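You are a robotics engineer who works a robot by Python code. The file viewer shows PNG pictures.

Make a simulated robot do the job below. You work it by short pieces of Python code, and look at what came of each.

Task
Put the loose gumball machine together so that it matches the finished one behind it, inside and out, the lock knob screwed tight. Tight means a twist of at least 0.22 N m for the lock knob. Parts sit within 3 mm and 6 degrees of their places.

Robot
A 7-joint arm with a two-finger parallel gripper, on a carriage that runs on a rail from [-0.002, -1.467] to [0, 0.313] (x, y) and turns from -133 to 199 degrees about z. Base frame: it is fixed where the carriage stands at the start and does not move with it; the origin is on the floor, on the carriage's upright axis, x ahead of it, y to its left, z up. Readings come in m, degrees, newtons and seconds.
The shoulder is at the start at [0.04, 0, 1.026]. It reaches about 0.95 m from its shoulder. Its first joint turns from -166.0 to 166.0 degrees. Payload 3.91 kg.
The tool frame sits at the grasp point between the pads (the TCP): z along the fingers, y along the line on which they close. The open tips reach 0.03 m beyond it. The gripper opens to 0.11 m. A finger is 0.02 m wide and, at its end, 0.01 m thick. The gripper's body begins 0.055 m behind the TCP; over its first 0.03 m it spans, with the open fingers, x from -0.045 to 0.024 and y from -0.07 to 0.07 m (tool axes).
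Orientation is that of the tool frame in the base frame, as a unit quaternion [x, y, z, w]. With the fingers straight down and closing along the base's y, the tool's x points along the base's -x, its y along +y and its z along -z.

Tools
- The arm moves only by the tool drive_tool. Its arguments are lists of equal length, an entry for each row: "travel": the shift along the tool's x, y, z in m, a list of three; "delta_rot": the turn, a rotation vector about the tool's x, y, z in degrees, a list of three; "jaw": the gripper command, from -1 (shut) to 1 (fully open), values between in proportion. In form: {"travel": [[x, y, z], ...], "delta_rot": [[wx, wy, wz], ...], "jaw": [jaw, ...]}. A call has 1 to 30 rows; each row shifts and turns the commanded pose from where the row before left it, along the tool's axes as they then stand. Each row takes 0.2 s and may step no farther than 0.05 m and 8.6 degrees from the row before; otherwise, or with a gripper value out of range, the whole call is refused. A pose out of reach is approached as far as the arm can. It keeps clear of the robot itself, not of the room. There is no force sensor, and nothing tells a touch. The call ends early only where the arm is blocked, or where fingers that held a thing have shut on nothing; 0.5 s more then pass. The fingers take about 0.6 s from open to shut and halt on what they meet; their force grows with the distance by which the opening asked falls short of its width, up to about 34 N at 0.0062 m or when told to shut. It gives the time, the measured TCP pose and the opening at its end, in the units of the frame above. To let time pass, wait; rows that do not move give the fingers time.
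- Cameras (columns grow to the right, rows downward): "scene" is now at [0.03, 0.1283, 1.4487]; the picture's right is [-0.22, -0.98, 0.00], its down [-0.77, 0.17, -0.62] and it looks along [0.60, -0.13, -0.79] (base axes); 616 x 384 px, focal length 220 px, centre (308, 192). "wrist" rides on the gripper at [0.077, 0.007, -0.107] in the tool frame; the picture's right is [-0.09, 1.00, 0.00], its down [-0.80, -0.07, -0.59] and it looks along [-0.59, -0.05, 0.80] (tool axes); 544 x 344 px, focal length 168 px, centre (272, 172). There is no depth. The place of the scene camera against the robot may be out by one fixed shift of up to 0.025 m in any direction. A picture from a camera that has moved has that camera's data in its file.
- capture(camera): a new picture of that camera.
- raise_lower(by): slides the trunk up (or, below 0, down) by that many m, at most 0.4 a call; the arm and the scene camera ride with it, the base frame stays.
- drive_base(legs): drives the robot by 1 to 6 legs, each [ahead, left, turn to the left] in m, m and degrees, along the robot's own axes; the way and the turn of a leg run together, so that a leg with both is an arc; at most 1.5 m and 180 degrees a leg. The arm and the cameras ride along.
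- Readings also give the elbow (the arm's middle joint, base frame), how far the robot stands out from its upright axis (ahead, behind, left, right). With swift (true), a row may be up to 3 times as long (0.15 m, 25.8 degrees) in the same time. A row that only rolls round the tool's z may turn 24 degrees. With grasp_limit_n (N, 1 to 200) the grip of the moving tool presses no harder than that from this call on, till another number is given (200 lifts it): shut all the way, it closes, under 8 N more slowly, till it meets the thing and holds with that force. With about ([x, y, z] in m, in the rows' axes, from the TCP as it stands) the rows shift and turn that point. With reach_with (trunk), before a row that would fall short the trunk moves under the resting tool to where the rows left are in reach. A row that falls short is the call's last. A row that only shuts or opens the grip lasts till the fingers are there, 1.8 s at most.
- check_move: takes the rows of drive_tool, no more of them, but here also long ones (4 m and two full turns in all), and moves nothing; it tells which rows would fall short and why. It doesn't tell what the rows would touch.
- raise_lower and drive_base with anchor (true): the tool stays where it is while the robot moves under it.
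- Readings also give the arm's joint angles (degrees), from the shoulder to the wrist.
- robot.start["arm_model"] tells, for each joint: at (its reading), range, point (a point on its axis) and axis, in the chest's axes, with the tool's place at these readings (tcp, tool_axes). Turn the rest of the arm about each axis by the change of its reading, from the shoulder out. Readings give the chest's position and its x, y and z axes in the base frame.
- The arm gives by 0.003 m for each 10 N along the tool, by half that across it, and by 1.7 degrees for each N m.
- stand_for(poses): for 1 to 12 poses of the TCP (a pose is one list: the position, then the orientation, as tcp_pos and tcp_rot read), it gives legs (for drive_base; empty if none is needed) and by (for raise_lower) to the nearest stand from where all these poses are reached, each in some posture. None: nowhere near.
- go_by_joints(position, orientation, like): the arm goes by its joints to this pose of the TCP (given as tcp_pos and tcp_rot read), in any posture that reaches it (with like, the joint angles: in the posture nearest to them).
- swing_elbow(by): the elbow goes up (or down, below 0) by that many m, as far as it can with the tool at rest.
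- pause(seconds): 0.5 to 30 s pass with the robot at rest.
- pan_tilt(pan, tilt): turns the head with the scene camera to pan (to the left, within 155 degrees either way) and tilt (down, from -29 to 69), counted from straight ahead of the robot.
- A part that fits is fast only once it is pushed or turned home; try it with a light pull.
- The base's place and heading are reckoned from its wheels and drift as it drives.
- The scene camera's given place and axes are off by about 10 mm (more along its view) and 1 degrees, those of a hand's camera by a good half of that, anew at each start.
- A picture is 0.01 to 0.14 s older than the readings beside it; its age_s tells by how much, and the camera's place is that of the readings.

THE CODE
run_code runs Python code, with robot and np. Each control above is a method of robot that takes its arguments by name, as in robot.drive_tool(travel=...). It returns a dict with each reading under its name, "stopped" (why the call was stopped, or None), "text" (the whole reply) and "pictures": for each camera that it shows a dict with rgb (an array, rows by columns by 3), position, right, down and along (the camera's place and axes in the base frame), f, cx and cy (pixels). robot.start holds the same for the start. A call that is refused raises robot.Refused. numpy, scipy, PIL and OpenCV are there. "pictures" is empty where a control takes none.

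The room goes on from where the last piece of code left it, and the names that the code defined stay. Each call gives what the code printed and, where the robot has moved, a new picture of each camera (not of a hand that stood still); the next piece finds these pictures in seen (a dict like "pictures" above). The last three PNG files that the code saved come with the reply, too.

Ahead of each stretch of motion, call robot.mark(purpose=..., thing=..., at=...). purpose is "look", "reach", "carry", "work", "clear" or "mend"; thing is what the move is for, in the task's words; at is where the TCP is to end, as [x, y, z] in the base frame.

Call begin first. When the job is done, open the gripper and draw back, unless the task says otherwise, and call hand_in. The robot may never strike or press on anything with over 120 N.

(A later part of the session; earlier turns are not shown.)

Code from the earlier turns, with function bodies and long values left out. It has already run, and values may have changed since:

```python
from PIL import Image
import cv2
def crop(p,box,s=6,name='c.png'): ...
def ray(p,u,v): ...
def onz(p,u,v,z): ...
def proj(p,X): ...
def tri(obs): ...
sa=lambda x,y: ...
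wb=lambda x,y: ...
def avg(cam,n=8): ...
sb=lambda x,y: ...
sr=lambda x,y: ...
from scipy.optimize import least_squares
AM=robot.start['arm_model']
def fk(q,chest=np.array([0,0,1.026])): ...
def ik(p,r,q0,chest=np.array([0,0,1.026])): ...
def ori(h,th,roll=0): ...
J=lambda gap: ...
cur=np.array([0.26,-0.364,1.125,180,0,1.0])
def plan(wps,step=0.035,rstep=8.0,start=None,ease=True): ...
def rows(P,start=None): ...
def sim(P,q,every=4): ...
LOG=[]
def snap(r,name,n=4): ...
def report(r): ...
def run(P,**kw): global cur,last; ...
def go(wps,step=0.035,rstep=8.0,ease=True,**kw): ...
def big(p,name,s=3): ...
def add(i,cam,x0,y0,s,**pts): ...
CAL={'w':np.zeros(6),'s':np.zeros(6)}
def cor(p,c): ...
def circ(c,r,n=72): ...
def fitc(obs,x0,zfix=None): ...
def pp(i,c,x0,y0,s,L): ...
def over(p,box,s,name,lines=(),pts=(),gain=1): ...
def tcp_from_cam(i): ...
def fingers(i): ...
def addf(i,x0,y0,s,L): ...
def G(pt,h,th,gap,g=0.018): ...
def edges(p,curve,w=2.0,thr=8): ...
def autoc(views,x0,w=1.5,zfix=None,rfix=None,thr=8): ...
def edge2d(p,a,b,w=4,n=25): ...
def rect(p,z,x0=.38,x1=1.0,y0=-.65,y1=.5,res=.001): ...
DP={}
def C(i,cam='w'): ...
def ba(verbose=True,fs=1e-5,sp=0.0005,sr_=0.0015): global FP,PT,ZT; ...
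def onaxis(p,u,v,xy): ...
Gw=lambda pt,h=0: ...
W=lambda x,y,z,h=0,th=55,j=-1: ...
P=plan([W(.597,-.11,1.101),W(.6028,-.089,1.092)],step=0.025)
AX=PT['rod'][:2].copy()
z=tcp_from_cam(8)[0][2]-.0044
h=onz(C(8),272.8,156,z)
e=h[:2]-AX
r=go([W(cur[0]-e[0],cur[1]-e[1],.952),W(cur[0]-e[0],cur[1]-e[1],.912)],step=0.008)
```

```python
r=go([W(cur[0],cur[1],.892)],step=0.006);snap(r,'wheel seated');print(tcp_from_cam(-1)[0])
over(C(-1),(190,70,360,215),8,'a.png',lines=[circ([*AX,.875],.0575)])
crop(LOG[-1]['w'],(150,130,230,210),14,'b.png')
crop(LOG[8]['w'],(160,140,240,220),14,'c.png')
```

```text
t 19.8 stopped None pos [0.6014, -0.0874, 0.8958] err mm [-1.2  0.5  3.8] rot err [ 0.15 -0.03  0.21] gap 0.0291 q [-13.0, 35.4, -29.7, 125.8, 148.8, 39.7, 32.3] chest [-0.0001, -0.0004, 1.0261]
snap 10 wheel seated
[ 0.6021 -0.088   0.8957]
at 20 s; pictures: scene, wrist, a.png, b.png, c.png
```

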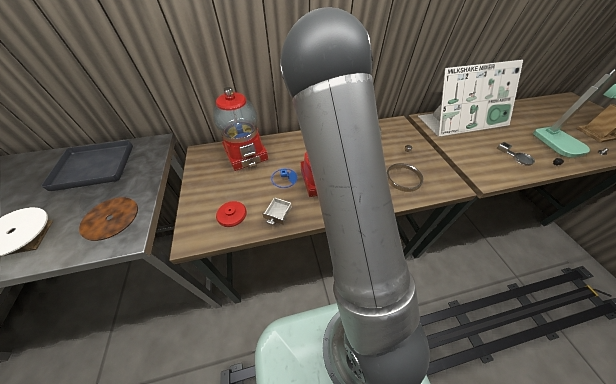

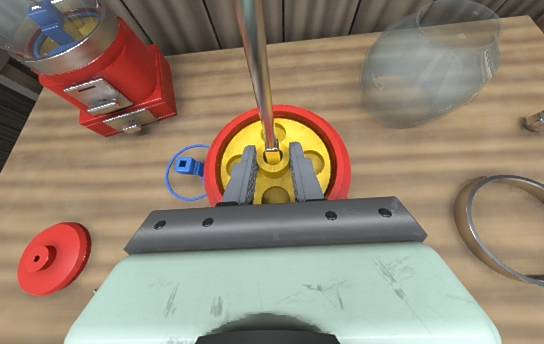

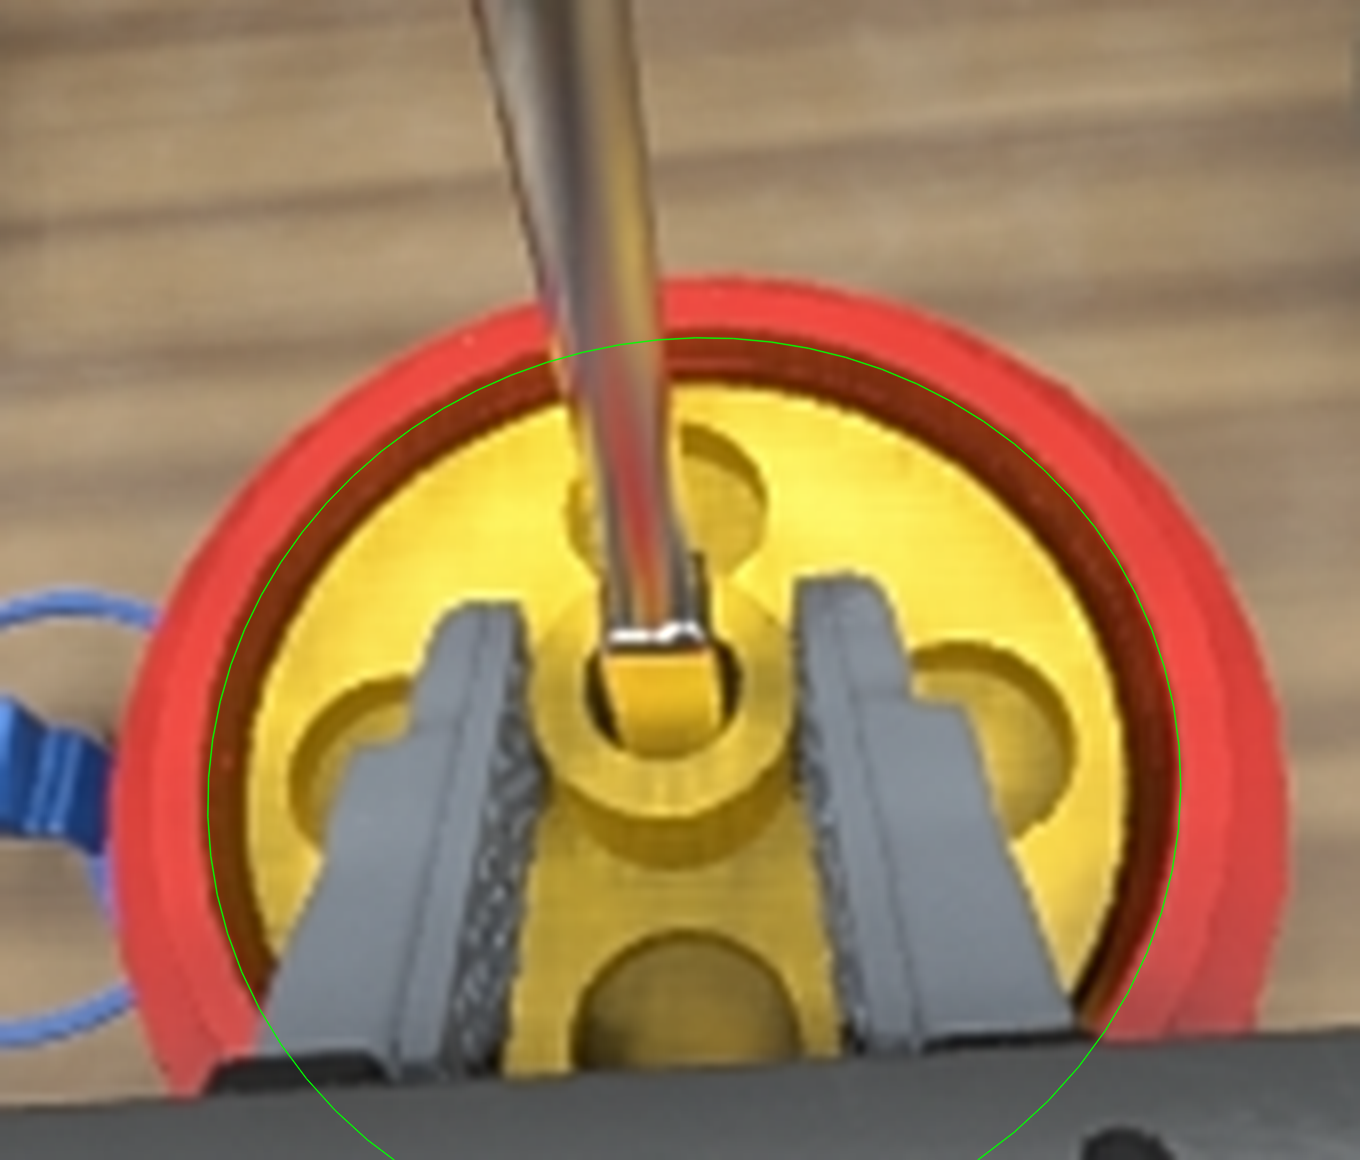

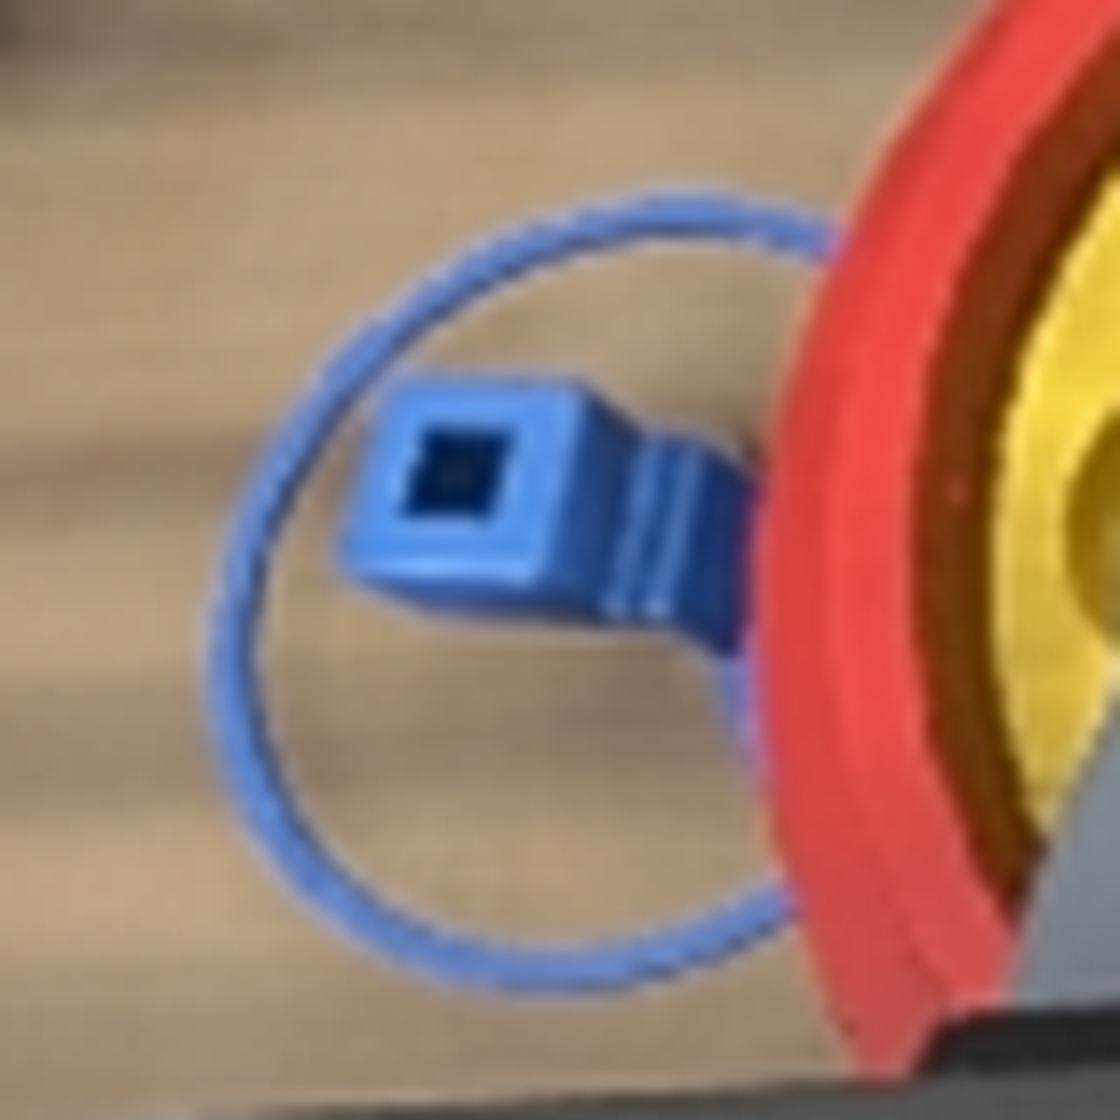

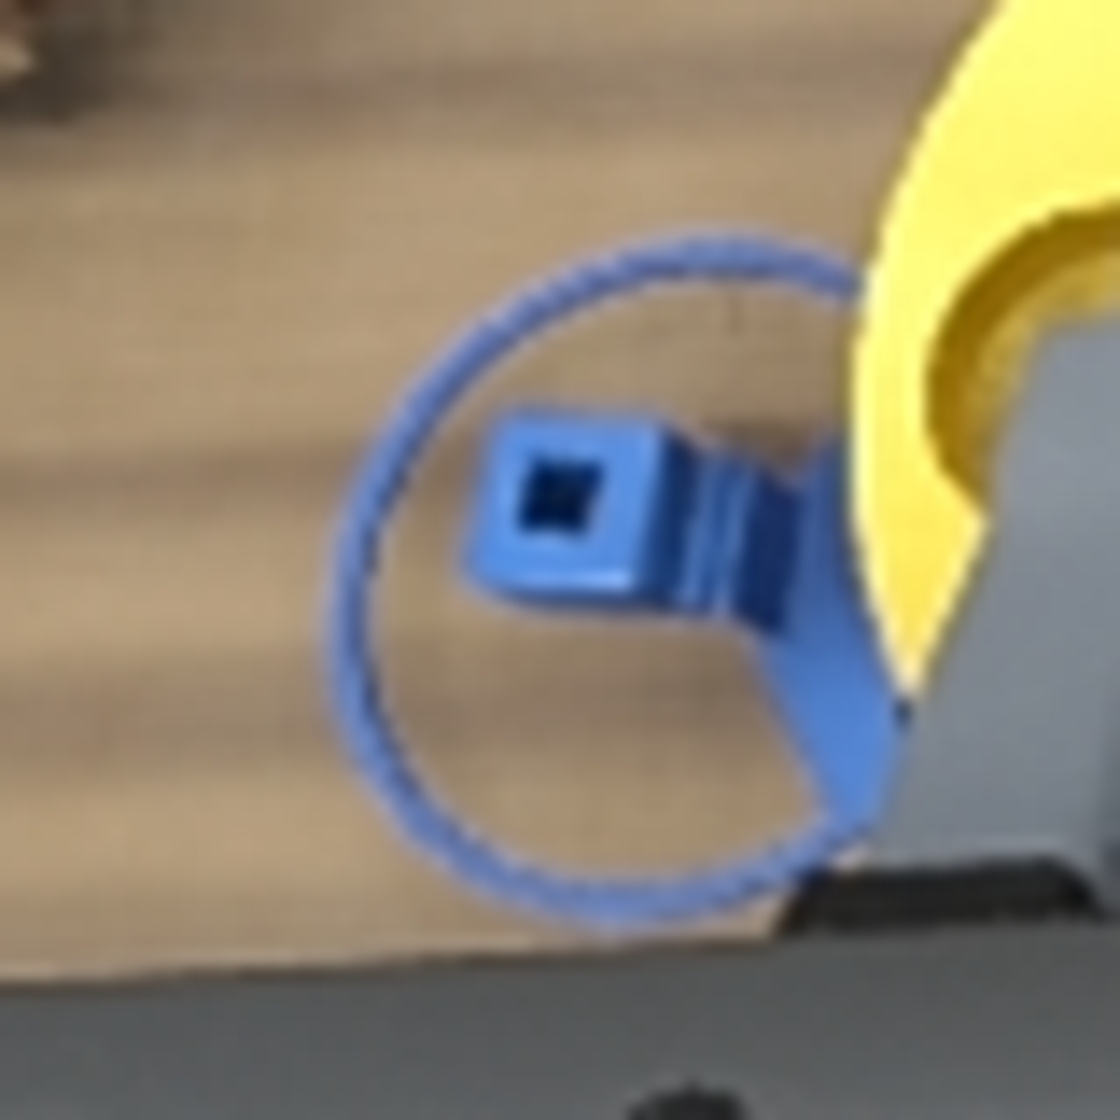

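```python
add(10,'w',150,130,14,cov=(458,473));add(8,'w',160,140,14,cov=(559,495))
ba(False);cv_=PT['cov'];print(cv_,PT['rod'])
def rectc(p,c,half=.07,res=.0002):
    return rect(p,c[2],c[0]-half,c[0]+half-1e-9,c[1]-half,c[1]+half-1e-9,res)
a=np.hstack([rectc(C(i),cv_,.035,.0001)[:700,:700] for i in(8,10)])
ring_c=autoc([(i,-30,200) for i in(5,8,9,10)],[*cv_[:2],.744,.056],w=1.5)
b=np.hstack([rectc(C(0,'s'),[*cv_[:2],.744])[:700,:700],rectc(C(10),[*AX,.9065],.035,.0001)[:700,:700]])
Image.fromarray(np.vstack([a,b])).save('a.png')
for x,y in [(388,378),(583,380),(535,588),(333,572)]: print(onz(C(10),150+x/14,130+y/14,cv_[2])-cv_)
for dz in (.012,.015,.018,.021):
    print(dz,[onz(C(10),150+x/14,130+y/14,cv_[2]-dz)[:2]-cv_[:2] for x,y in [(645,435),(703,445),(607,612),(665,615),(420,612)]])
```

```text
{'w': array([-0.0004, -0.0009, -0.0027, -0.002 , -0.0039,  0.    ]), 's': array([0.01  , 0.006 , 0.0256, 0.0113, 0.0141, 0.0145])} [0.0014 0.0002] ZT 0.7410042641165835 0.0026008319450828953 f -1.8120514953818653e-08 1.0000006480843439e-05 sd [0.0003 0.0007 0.0011 0.002  0.0014 0.0025] cost 33.72971116891543
[0.6653 0.0641 0.781 ] [ 0.6183 -0.0891  1.0421]
circle [0.6633 0.0621 0.7481 0.0535] n 243 med mm 0.62
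[0.013  0.0103 0.    ]
[ 0.0108 -0.0137  0.    ]
[-0.0147 -0.0108  0.    ]
[-0.011   0.0136  0.    ]
0.012 [array([ 0.0086, -0.0152]), array([ 0.0067, -0.0226]), array([-0.0139, -0.0128]), array([-0.0148, -0.0199]), array([-0.0122,  0.0105])]
0.015 [array([ 0.01  , -0.0135]), array([ 0.008, -0.021]), array([-0.0128, -0.011 ]), array([-0.0137, -0.0183]), array([-0.0111,  0.0125])]
0.018 [array([ 0.0113, -0.0118]), array([ 0.0094, -0.0194]), array([-0.0117, -0.0093]), array([-0.0126, -0.0166]), array([-0.01  ,  0.0145])]
0.021 [array([ 0.0127, -0.0101]), array([ 0.0107, -0.0178]), array([-0.0106, -0.0076]), array([-0.0115, -0.015 ]), array([-0.0088,  0.0165])]
at 20 s; pictures: a.png
```

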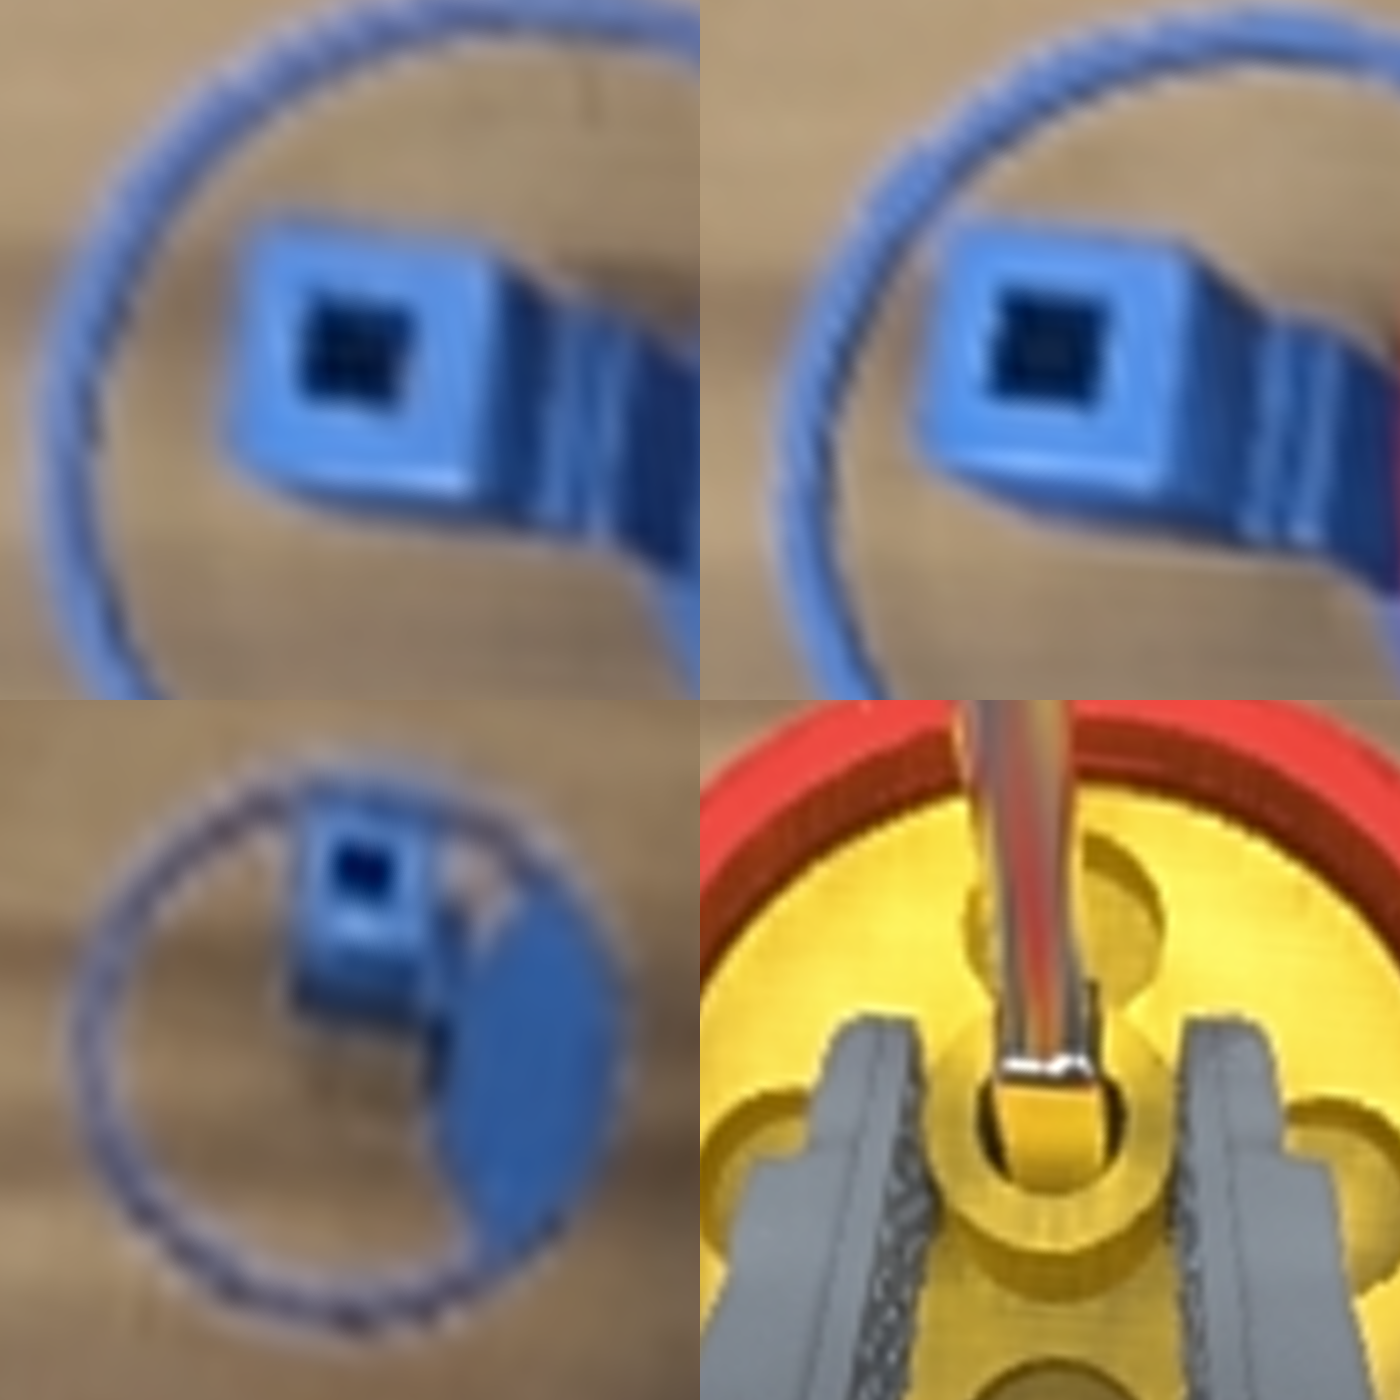

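```python
p,r_=tcp_from_cam(10);c=C(10)
for u,v,x in [(130,254,.024),(420,242,.024),(65,340,.024),(498,335,.024),(124,249,.02),(427,235,.02)]:
    o,d=ray(c,u,v);o=r_.inv().apply(o-p);d=r_.inv().apply(d);print(o+d*(x-o[0])/d[0])
for i,a,b,z in[(3,(118,165),(208,167.5),.742),(4,(80,173),(195,178),.742),(4,(201,170),(222,78),.742),(3,(215,160),(231,84),.742)]:
    e=edge2d(C(i),a,b,2.5,20);a=np.array(a);b=np.array(b);t=(b-a)/np.linalg.norm(b-a);nn=np.array([-t[1],t[0]])
    X=np.array([onz(C(i),*(a+(b-a)*k+nn*s),z) for k,s in zip(np.linspace(0,1,20),e)])
    l=cv2.fitLine(X[:,:2].astype(np.float32)*1000,cv2.DIST_L1,0,.001,.001).ravel();print(i,np.degrees(np.arctan2(l[1],l[0])),l[2:])
gc=G([.6653,.0641,.7825],-6.5,55,.045,.019)
P1=plan([W(cur[0],cur[1],.897,j=J(.05)),W(.56,-.085,.925,j=J(.05)),W(.565,0.02,.925,-3,j=J(.05)),W(.61,.069,.87,-6.5,j=J(.05)),gc])
q=sim(P1,LOG[-1]['q'])
P2=plan([W(.65,.066,.86,-6.5),W(.63,.07,1.0,-45),W(.618,-.02,1.105,-90),W(.618,-.073,1.10,-90),W(.618,-.073,.92,-90)],start=gc)
q=sim(P2,q,3)
```

```text
[ 0.024  -0.0504 -0.0771]
[ 0.024   0.0508 -0.0775]
[ 0.024  -0.052  -0.0996]
[ 0.024   0.0523 -0.0999]
[ 0.02   -0.0587 -0.0726]
[ 0.02    0.0581 -0.0728]
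3 -89.79423 [ 541.9473 -101.1581]
4 -89.94198 [ 541.7965 -127.5296]
4 -0.14727423 [ 661.4468 -166.0829]
3 -0.11607358 [ 659.9676 -166.7716]
[ 0.6  -0.09  0.91  0.   55.   -0.09] [-13.  33. -30. 127. 148.  39.  32.] 0.0 [0.27 0.04 1.33]
[ 0.56  0.01  0.92 -2.6  55.   -0.09] [-33.  27. -34. 134. 171.  33.  22.] 0.0 [0.22 0.09 1.35]
[ 0.63  0.07  0.84 -6.5  55.   -0.11] [-39.  47. -32. 120. 187.  32.  25.] 0.0 [0.29 0.17 1.26]
[ 0.65  0.07  0.79 -6.5  55.   -0.18] [-35.  54. -29. 114. 188.  34.  27.] 0.0 [0.32 0.18 1.22]
[ 0.65  0.07  0.81 -6.5  55.   -0.46] [-36.  52. -30. 115. 187.  32.  26.] 0.0 [0.31 0.17 1.23]
[  0.65   0.07   0.91 -14.56  55.    -1.  ] [-49.  42. -44. 116. 196.  16.  23.] 0.0 [0.24 0.19 1.29]
[  0.63   0.07   0.98 -38.54  55.    -1.  ] [-71.  58. -75. 107. 208. -17.  40.] 0.0 [0.18 0.3  1.22]
[  0.62   0.06   1.04 -62.52  55.    -1.  ] [-69.  68. -88.  93. 204. -48.  58.] 0.0 [0.2  0.32 1.17]
[  0.62   0.01   1.1  -86.49  55.    -1.  ] [-57.  70. -93.  78. 200. -73.  69.] 0.0 [0.27 0.28 1.16]
[  0.62  -0.07   1.08 -90.    55.    -1.  ] [-51.  70. -91.  82. 201. -67.  67.] 0.0 [0.29 0.25 1.16]
[  0.62  -0.07   0.97 -90.    55.    -1.  ] [-52.  78. -86.  87. 206. -60.  72.] 0.0 [0.3  0.27 1.11]
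[  0.62  -0.07   0.92 -90.    55.    -1.  ] [-51.  82. -82.  88. 208. -57.  74.] 0.0 [0.3  0.27 1.08]
at 20 s; pictures: none, as the robot has not moved
```

```python
print(len(P1),len(P2))
PP=np.vstack([P1,P2[1::2],P2[-1:]])
res=robot.check_move(**rows(PP));print({k:v for k,v in res.items() if k!='pictures'})
lo,hi=np.array(AM['range']).T
def ik(p,r,q0,chest=np.array([0,0,1.026]),qn=None):
    q0=np.clip(np.array(q0,float),lo+2.1,hi-2.1)
    def f(q):
        P,Q,_=fk(q,chest);return np.r_[(P-p)*1000,(Q*r.inv()).as_rotvec()*300,(q-q0)*0.02]
    s=least_squares(f,q0,bounds=(lo+2,hi-2));return s.x,np.linalg.norm(s.fun[:6])
q=sim(np.vstack([P1,P2]),LOG[-1]['q'],2)
```

```text
11 21
{'stopped': None, 'text': 'every row is in reach', 'every row is in reach': ''}
[ 0.6  -0.09  0.91  0.   55.   -0.09] [-13.  33. -30. 127. 148.  39.  32.] 0.0 [0.27 0.04 1.33]
[ 0.56 -0.06  0.92 -0.62 55.   -0.09] [-20.  27. -32. 134. 154.  37.  28.] 0.0 [0.23 0.05 1.35]
[ 0.56  0.01  0.92 -2.6  55.   -0.09] [-46.  33. -49. 134. 162.  35.  37.] 0.0 [0.22 0.14 1.33]
[ 0.59  0.06  0.9  -5.74 55.   -0.09] [-60.  49. -58. 128. 162.  32.  58.] 0.0 [0.22 0.24 1.26]
[ 0.63  0.07  0.84 -6.5  55.   -0.11] [-58.  63. -58. 120. 162.  34.  69.] 0.0 [0.25 0.28 1.18]
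[ 0.65  0.07  0.79 -6.5  55.   -0.18] [-58.  74. -60. 114. 162.  37.  79.] 0.0 [0.27 0.3  1.11]
[ 0.65  0.07  0.85 -6.5  55.   -0.94] [-58.  67. -62. 116. 155.  34.  79.] 0.0 [0.25 0.29 1.16]
[  0.65   0.07   0.91 -14.56  55.    -1.  ] [-62.  55. -63. 116. 149.  19.  82.] 0.0 [0.22 0.27 1.23]
[  0.64   0.07   0.96 -30.55  55.    -1.  ] [-65.  49. -62. 111. 152.  -5.  85.] 0.0 [0.2  0.25 1.26]
[  0.63   0.07   1.   -46.54  55.    -1.  ] [-65.  46. -62. 103. 157. -28.  87.] 0.0 [0.19 0.25 1.28]
[  0.62   0.06   1.04 -62.52  55.    -1.  ] [-62.  47. -62.  93. 162. -47.  89.] 0.0 [0.2  0.24 1.27]
[  0.62   0.03   1.08 -78.51  55.    -1.  ] [-55.  47. -59.  83. 162. -65.  93.] 0.0 [0.23 0.22 1.27]
[  0.62  -0.03   1.1  -90.    55.    -1.  ] [-46.  46. -58.  77. 162. -74.  94.] 0.0 [0.26 0.19 1.27]
[  0.62  -0.07   1.08 -90.    55.    -1.  ] [-43.  47. -58.  82. 162. -66.  94.] 0.0 [0.27 0.18 1.27]
[  0.62  -0.07   1.01 -90.    55.    -1.  ] [-42.  51. -54.  86. 162. -61. 100.] 0.0 [0.29 0.19 1.25]
[  0.62  -0.07   0.94 -90.    55.    -1.  ] [-41.  56. -50.  88. 162. -56. 106.] 0.0 [0.31 0.19 1.22]
[  0.62  -0.07   0.92 -90.    55.    -1.  ] [-40.  58. -49.  88. 162. -55. 107.] 0.0 [0.31 0.19 1.21]
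at 20 s; pictures: scene, wrist
```

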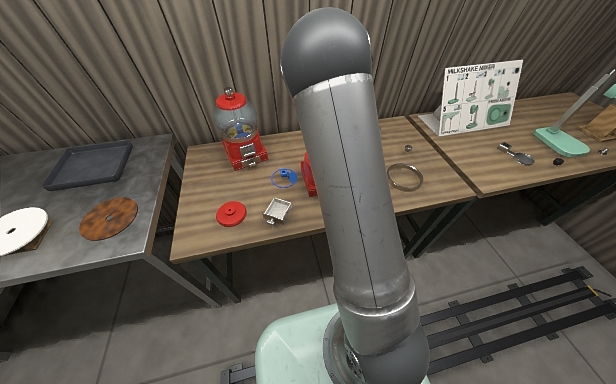

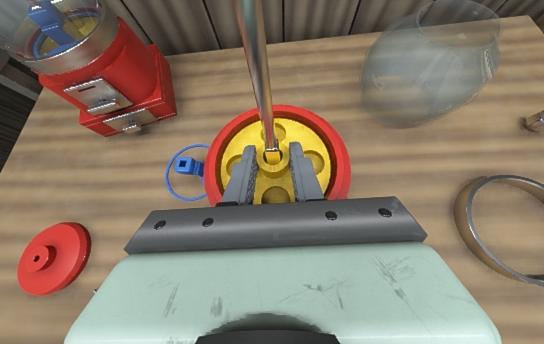

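```python
robot.mark(purpose='clear',thing='yellow wheel of the gumball machine',at=[.565,-.086,.922])
a=W(cur[0],cur[1],.8965,j=J(.03));b=W(cur[0],cur[1],.897,j=J(.048))
r=run(np.vstack([a,b,plan([W(.565,-.086,.922,j=J(.048))],step=.025,start=b)]));snap(r,'wheel released')
robot.mark(purpose='reach',thing='blue cover of the gumball machine',at=gc[:3].tolist())
r=go([W(.565,0.02,.925,-3,j=J(.048)),W(.605,.069,.875,-6.5,j=J(.048)),W(.632,.068,.825,-6.5,j=J(.048))]);snap(r,'cover pre');print(r['elbow'])
crop(LOG[-2]['w'],(190,50,360,195),7,'b.png')
over(C(-1),(190,70,360,215),8,'a.png',pts=[cv_])
```

```text
t 21.1 stopped None pos [0.5643, -0.0855, 0.9203] err mm [-0.7  0.5 -1.7] rot err [ 0.1  -0.03  0.31] gap 0.0482 q [-14.4, 28.2, -31.6, 132.7, 147.8, 39.4, 30.0] chest [0.0005, -0.0005, 1.0259]
snap 11 wheel released
t 23.3 stopped None pos [0.6319, 0.0684, 0.8236] err mm [-0.1  0.4 -1.4] rot err [-0.05 -0.13 -0.12] gap 0.0482 q [-59.3, 68.1, -59.9, 118.9, 160.8, 36.0, 75.0] chest [0.0002, -0.0006, 1.0257]
snap 12 cover pre
[0.2506, 0.2925, 1.1482]
at 23 s; pictures: scene, wrist, b.png, a.png
```

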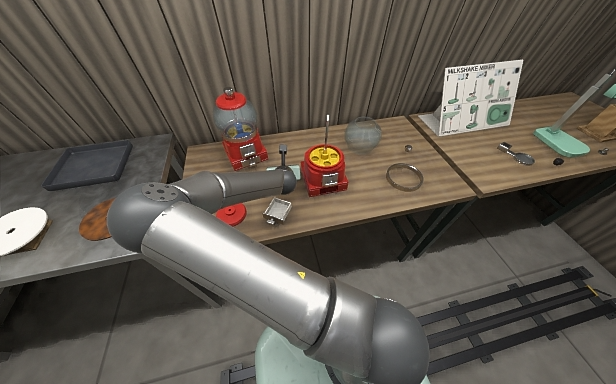

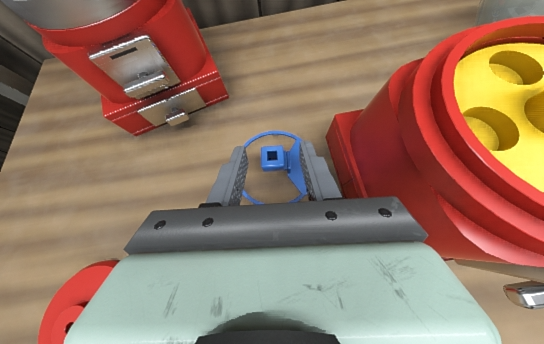

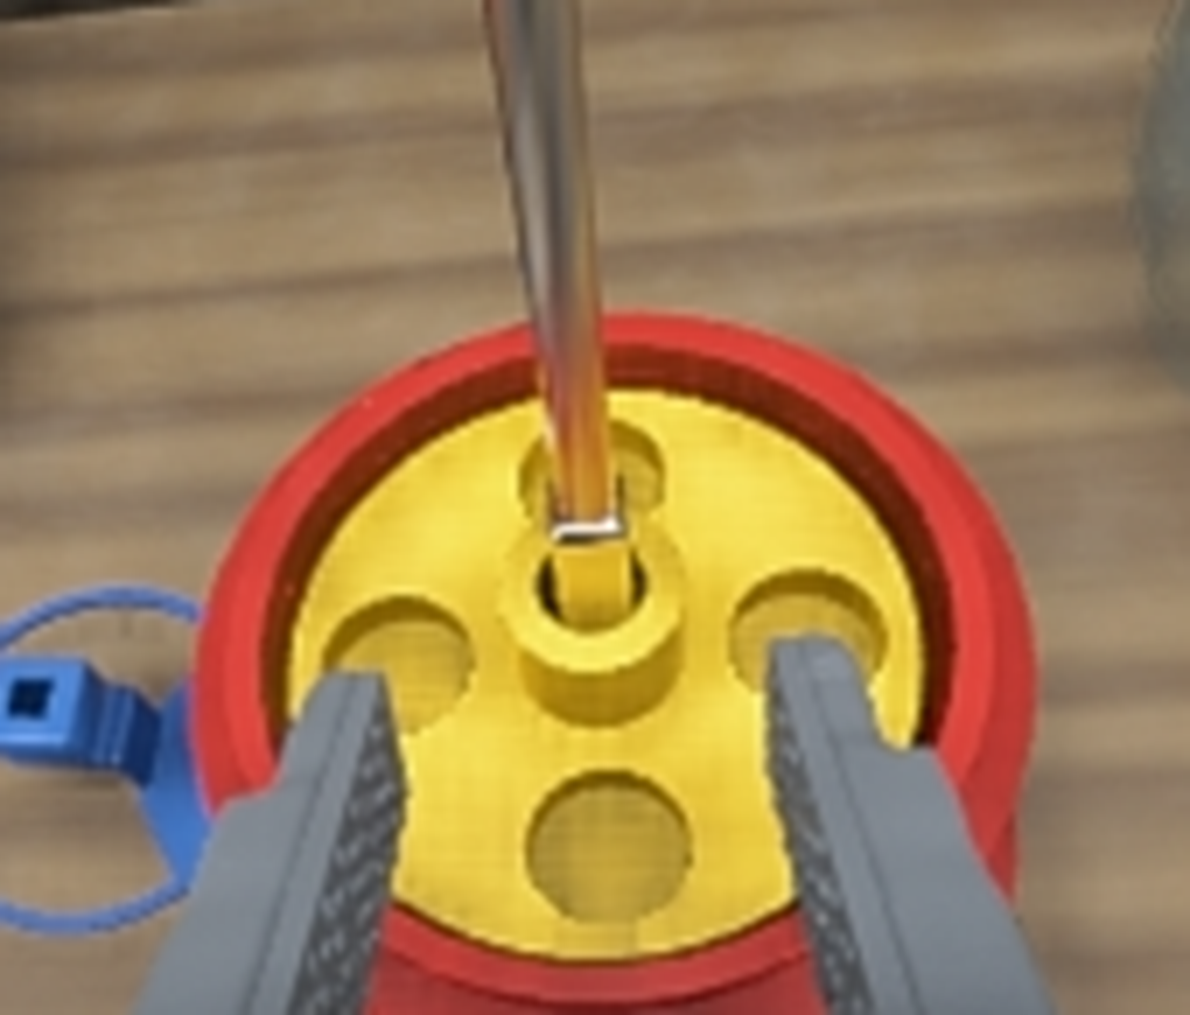

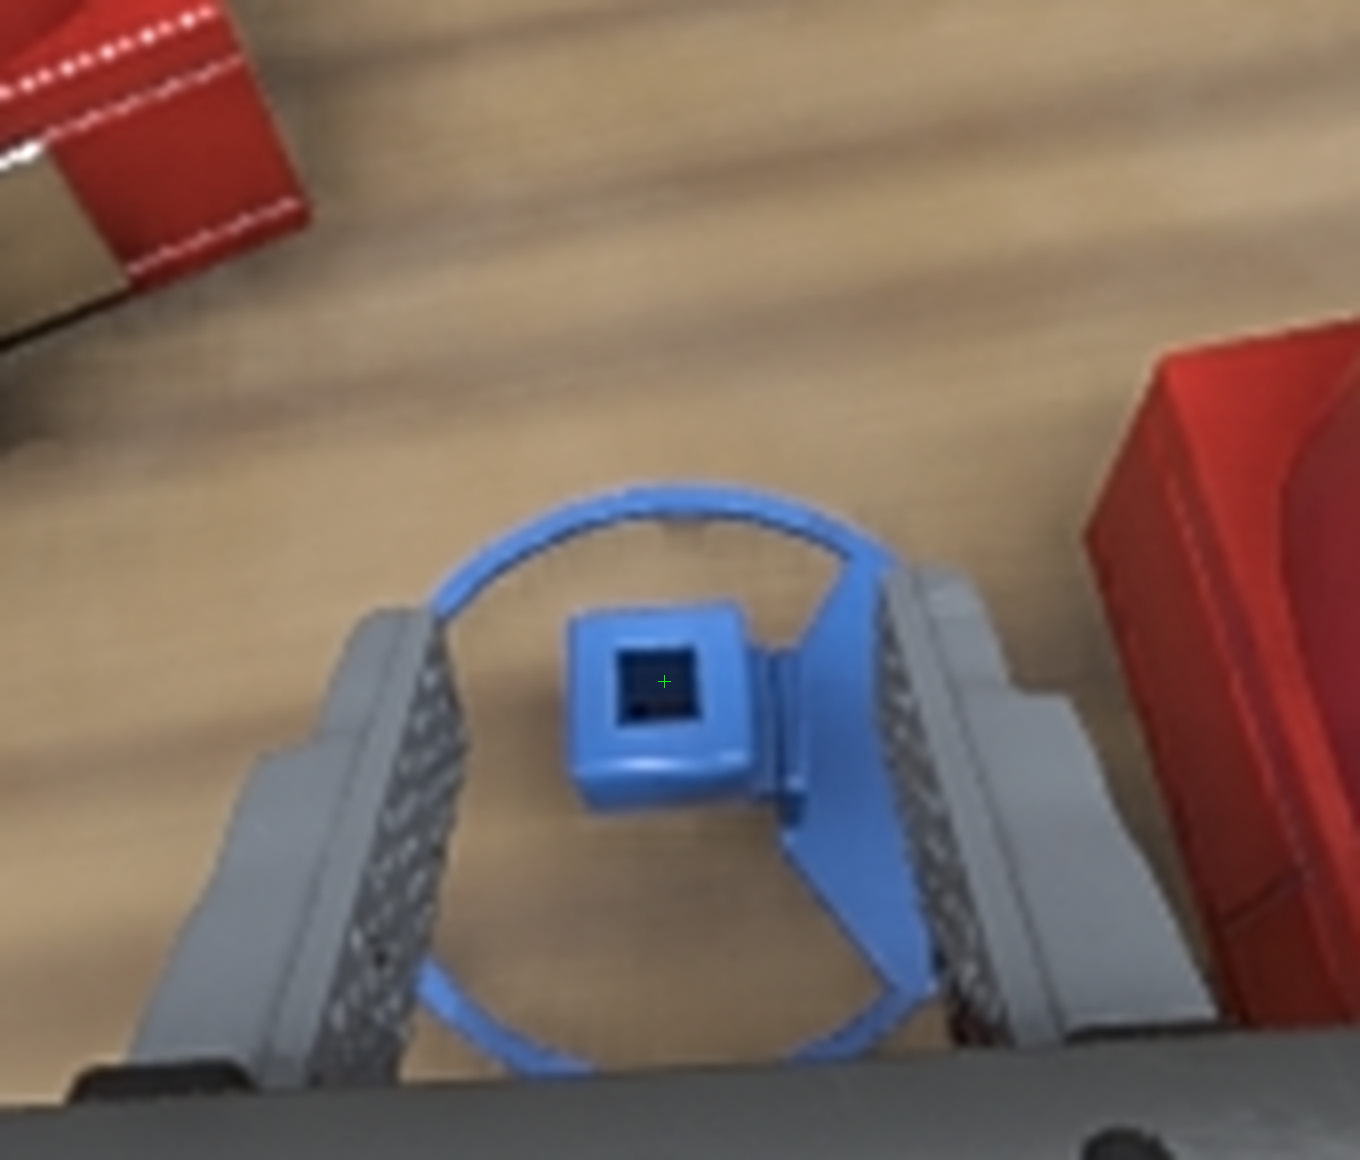

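```python
add(12,'w',190,70,8,cov=(658,686),rFRb=(313,223));add(11,'w',190,50,7,cov=(30,697))
ba(False);cv_=PT['cov'];print(cv_,PT['rod'])
x=onz(cor(LOG[12]['w'],CAL['w']),190+658/8,70+686/8,cv_[2]);print(x,tcp_from_cam(12)[0]-cur[:3])
x=(x+cv_)/2
gc=G([x[0]+.0003,x[1],cv_[2]+.0025],-6.5,55,.04,.019)
cl=gc.copy();cl[5]=-1
r=run(np.vstack([plan([gc],step=.012),gc,cl]));snap(r,'cover grip');print(tcp_from_cam(-1)[0])
over(C(-1),(190,70,360,215),8,'a.png',pts=[cv_])
```

```text
{'w': array([-0.0003, -0.0009, -0.0027, -0.002 , -0.004 , -0.0003]), 's': array([0.0097, 0.0061, 0.0256, 0.0111, 0.0144, 0.0139])} [0.0014 0.0002] ZT 0.7410849310147986 0.002526790627381529 f -1.7980021568420606e-08 1.0000002371772659e-05 sd [0.0003 0.0006 0.0011 0.0018 0.0014 0.0021] cost 35.68726532716573
[0.6658 0.065  0.7788] [ 0.6183 -0.0891  1.0419]
[0.6657 0.0651 0.7788] [-0.0007 -0.0012 -0.001 ]
t 25.2 stopped None pos [0.6502, 0.0662, 0.7914] err mm [-0.4 -0.6 -0.8] rot err [ 0.05 -0.13 -0.06] gap 0.0251 q [-58.1, 75.2, -60.0, 114.0, 161.7, 36.8, 79.9] chest [0.0003, -0.0005, 1.0257]
snap 13 cover grip
[0.6495 0.0658 0.7916]
at 25 s; pictures: scene, wrist, a.png
```

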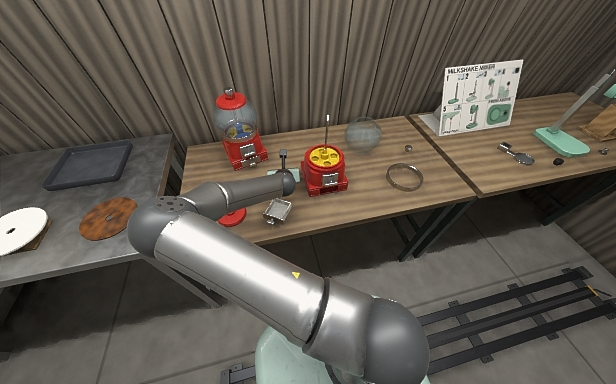

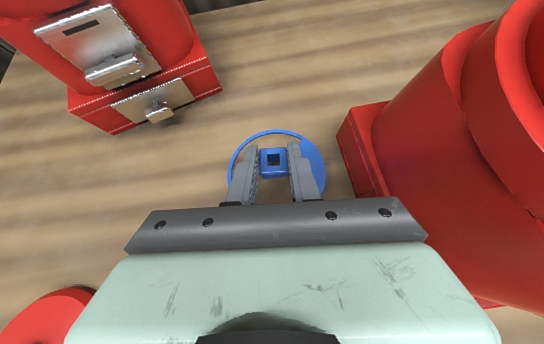

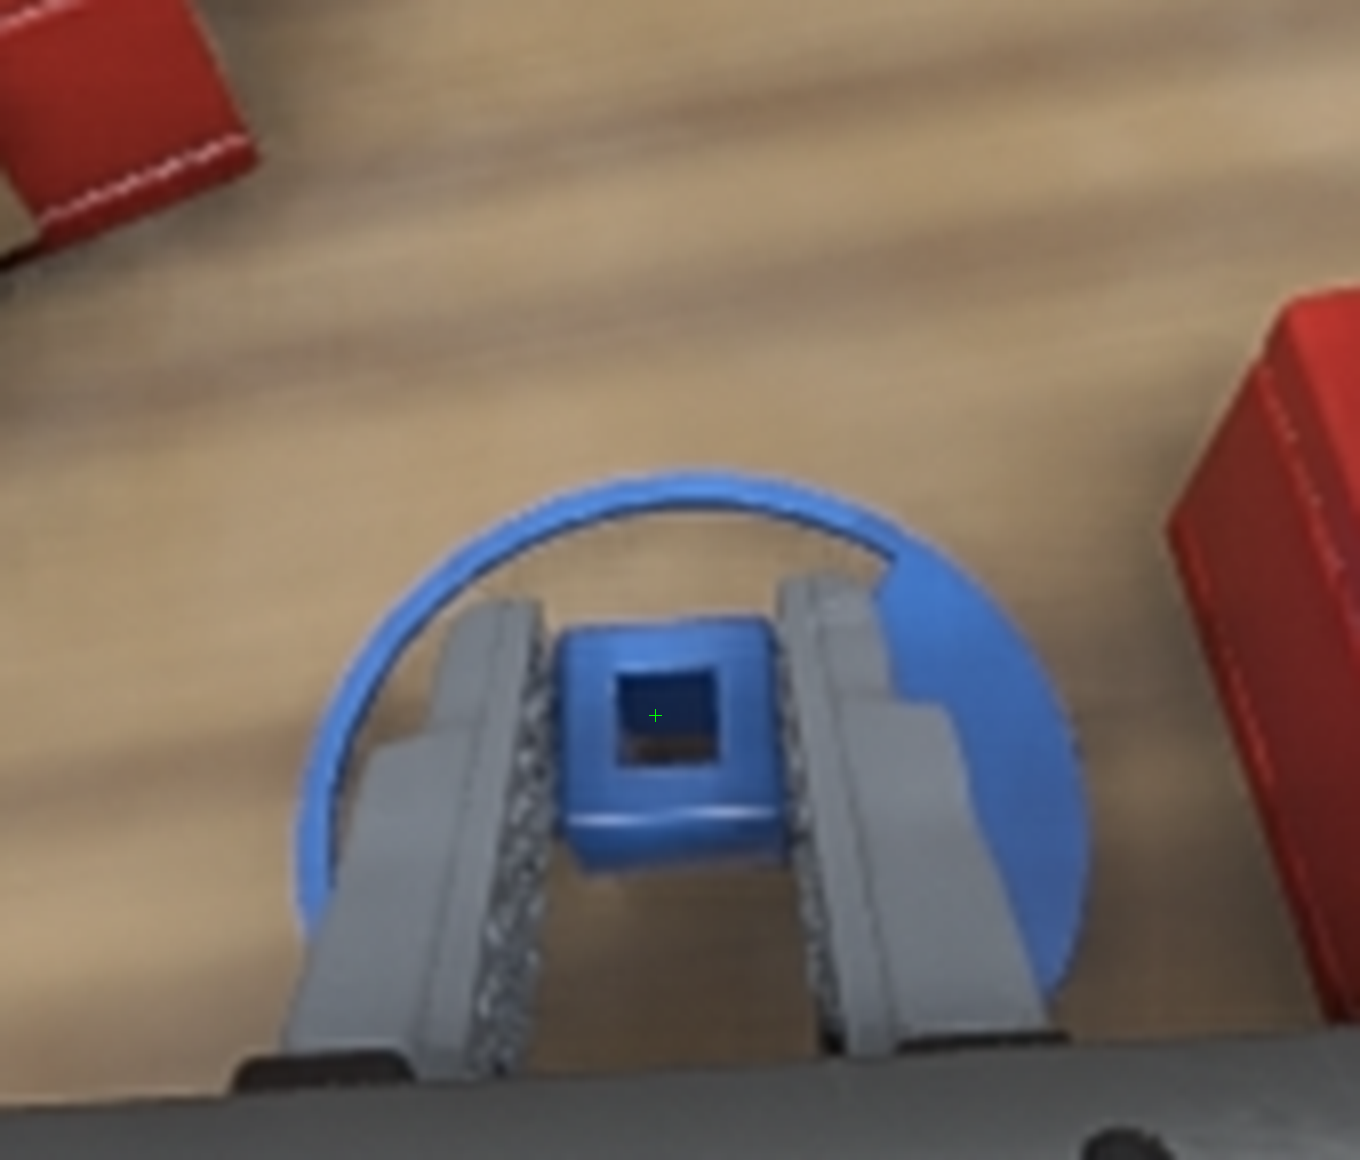

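```python
robot.mark(purpose='carry',thing='blue cover of the gumball machine',at=[.6183,-.073,.921])
r=go([W(.649,.068,.85,-6.5),W(.635,.068,1.0,-45),W(.62,.015,1.105,-85),W(.6183,-.035,1.105,-90)]);snap(r,'cover up');print(tcp_from_cam(-1)[0],r['elbow'])
over(C(-1),(190,70,360,215),8,'a.png',pts=[PT['rod']]);crop(LOG[-1]['s'],(250,50,430,210),6,'b.png')
```

```text
t 28.7 stopped None pos [0.6185, -0.0369, 1.1052] err mm [ 0.2 -1.9  0.2] rot err [0.09 0.11 0.22] gap 0.025 q [-36.9, 39.5, -39.6, 77.4, 148.2, -76.5, 102.5] chest [-0.0006, -0.0003, 1.0261]
snap 14 cover up
[ 0.619  -0.0361  1.1041] [0.2685, 0.1356, 1.302]
at 29 s; pictures: scene, wrist, a.png, b.png
```

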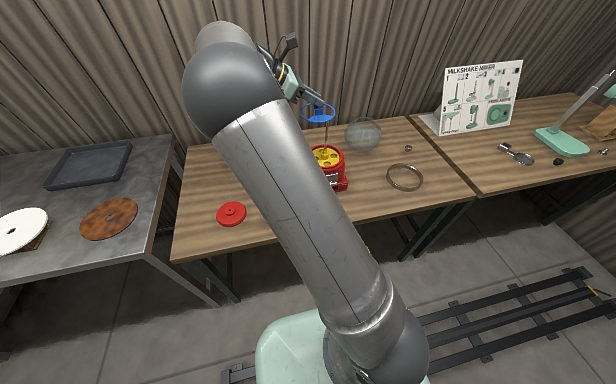

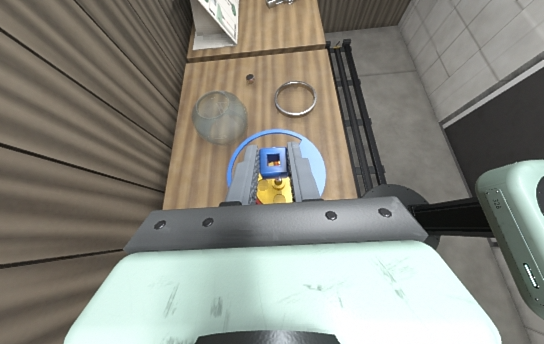

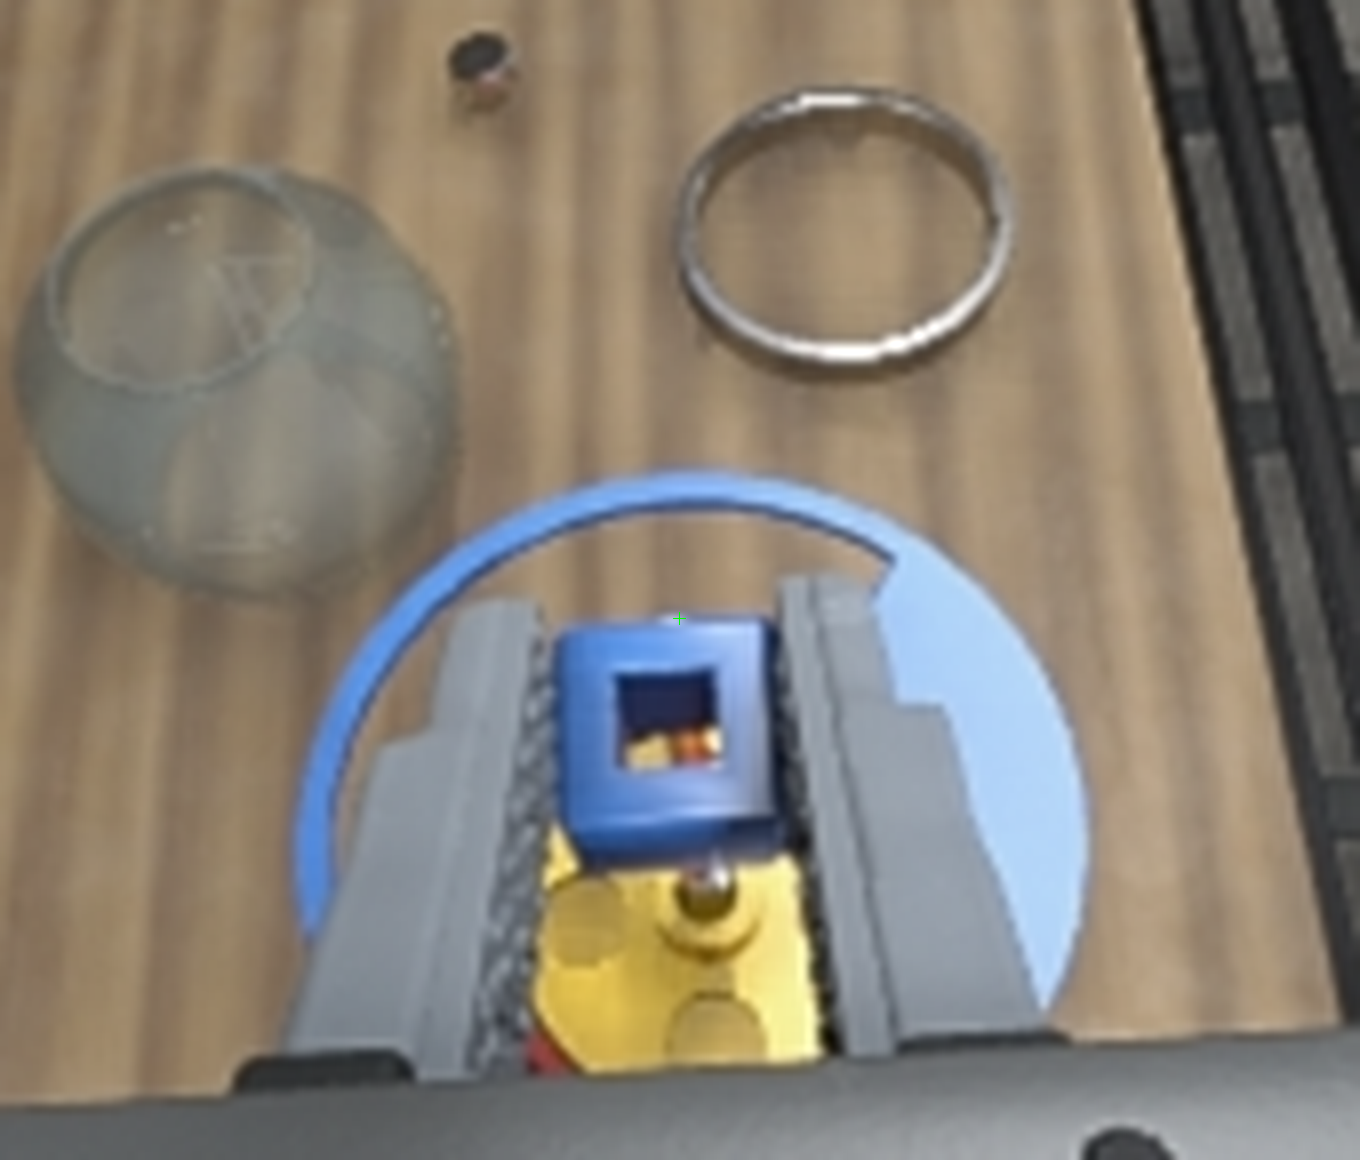

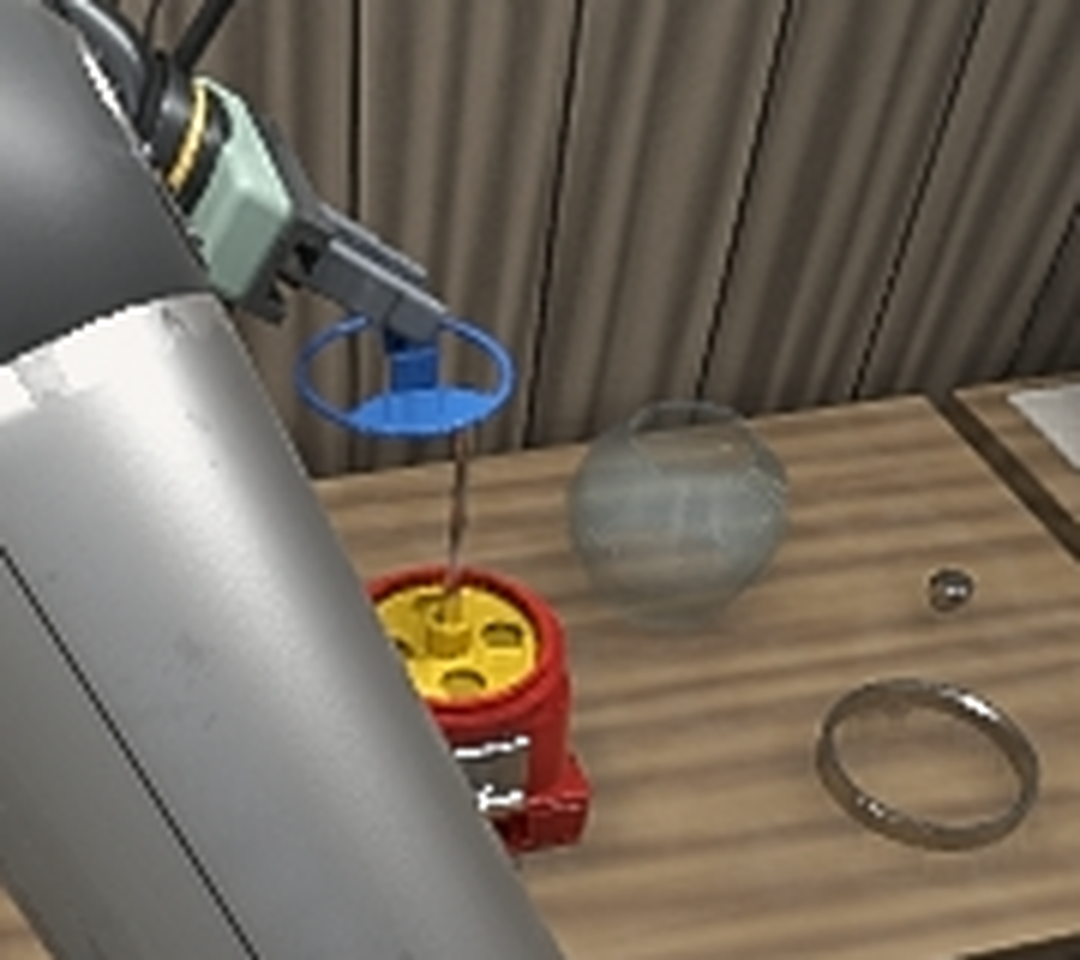

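```python
add(14,'w',190,70,8,knob=(481,58),whs=(708,903));add(11,'w',190,50,7,whs=(591,587));add(10,'w',0,0,1,whs=(272.8,156))
add(14,'w',0,0,1,tBR=(186.3,63.5),tFR=(327.3,48.8))
over(C(14),(250,135,300,205),16,'a.png',lines=[circ([*AX,.8915],.015),circ(PT['rod'],.0032)],pts=[PT['rod']])
crop(LOG[14]['w'],(250,135,300,205),16,'b.png')
over(C(14),(175,20,345,130),8,'c.png',pts=[PT[k] for k in('tBR','tFR','card1','card2','knob')])
print(onz(C(14),190+708/8,70+903/8,.8915))
```

```text
[ 0.6195 -0.0819  0.8915]
at 29 s; pictures: a.png, b.png, c.png
```

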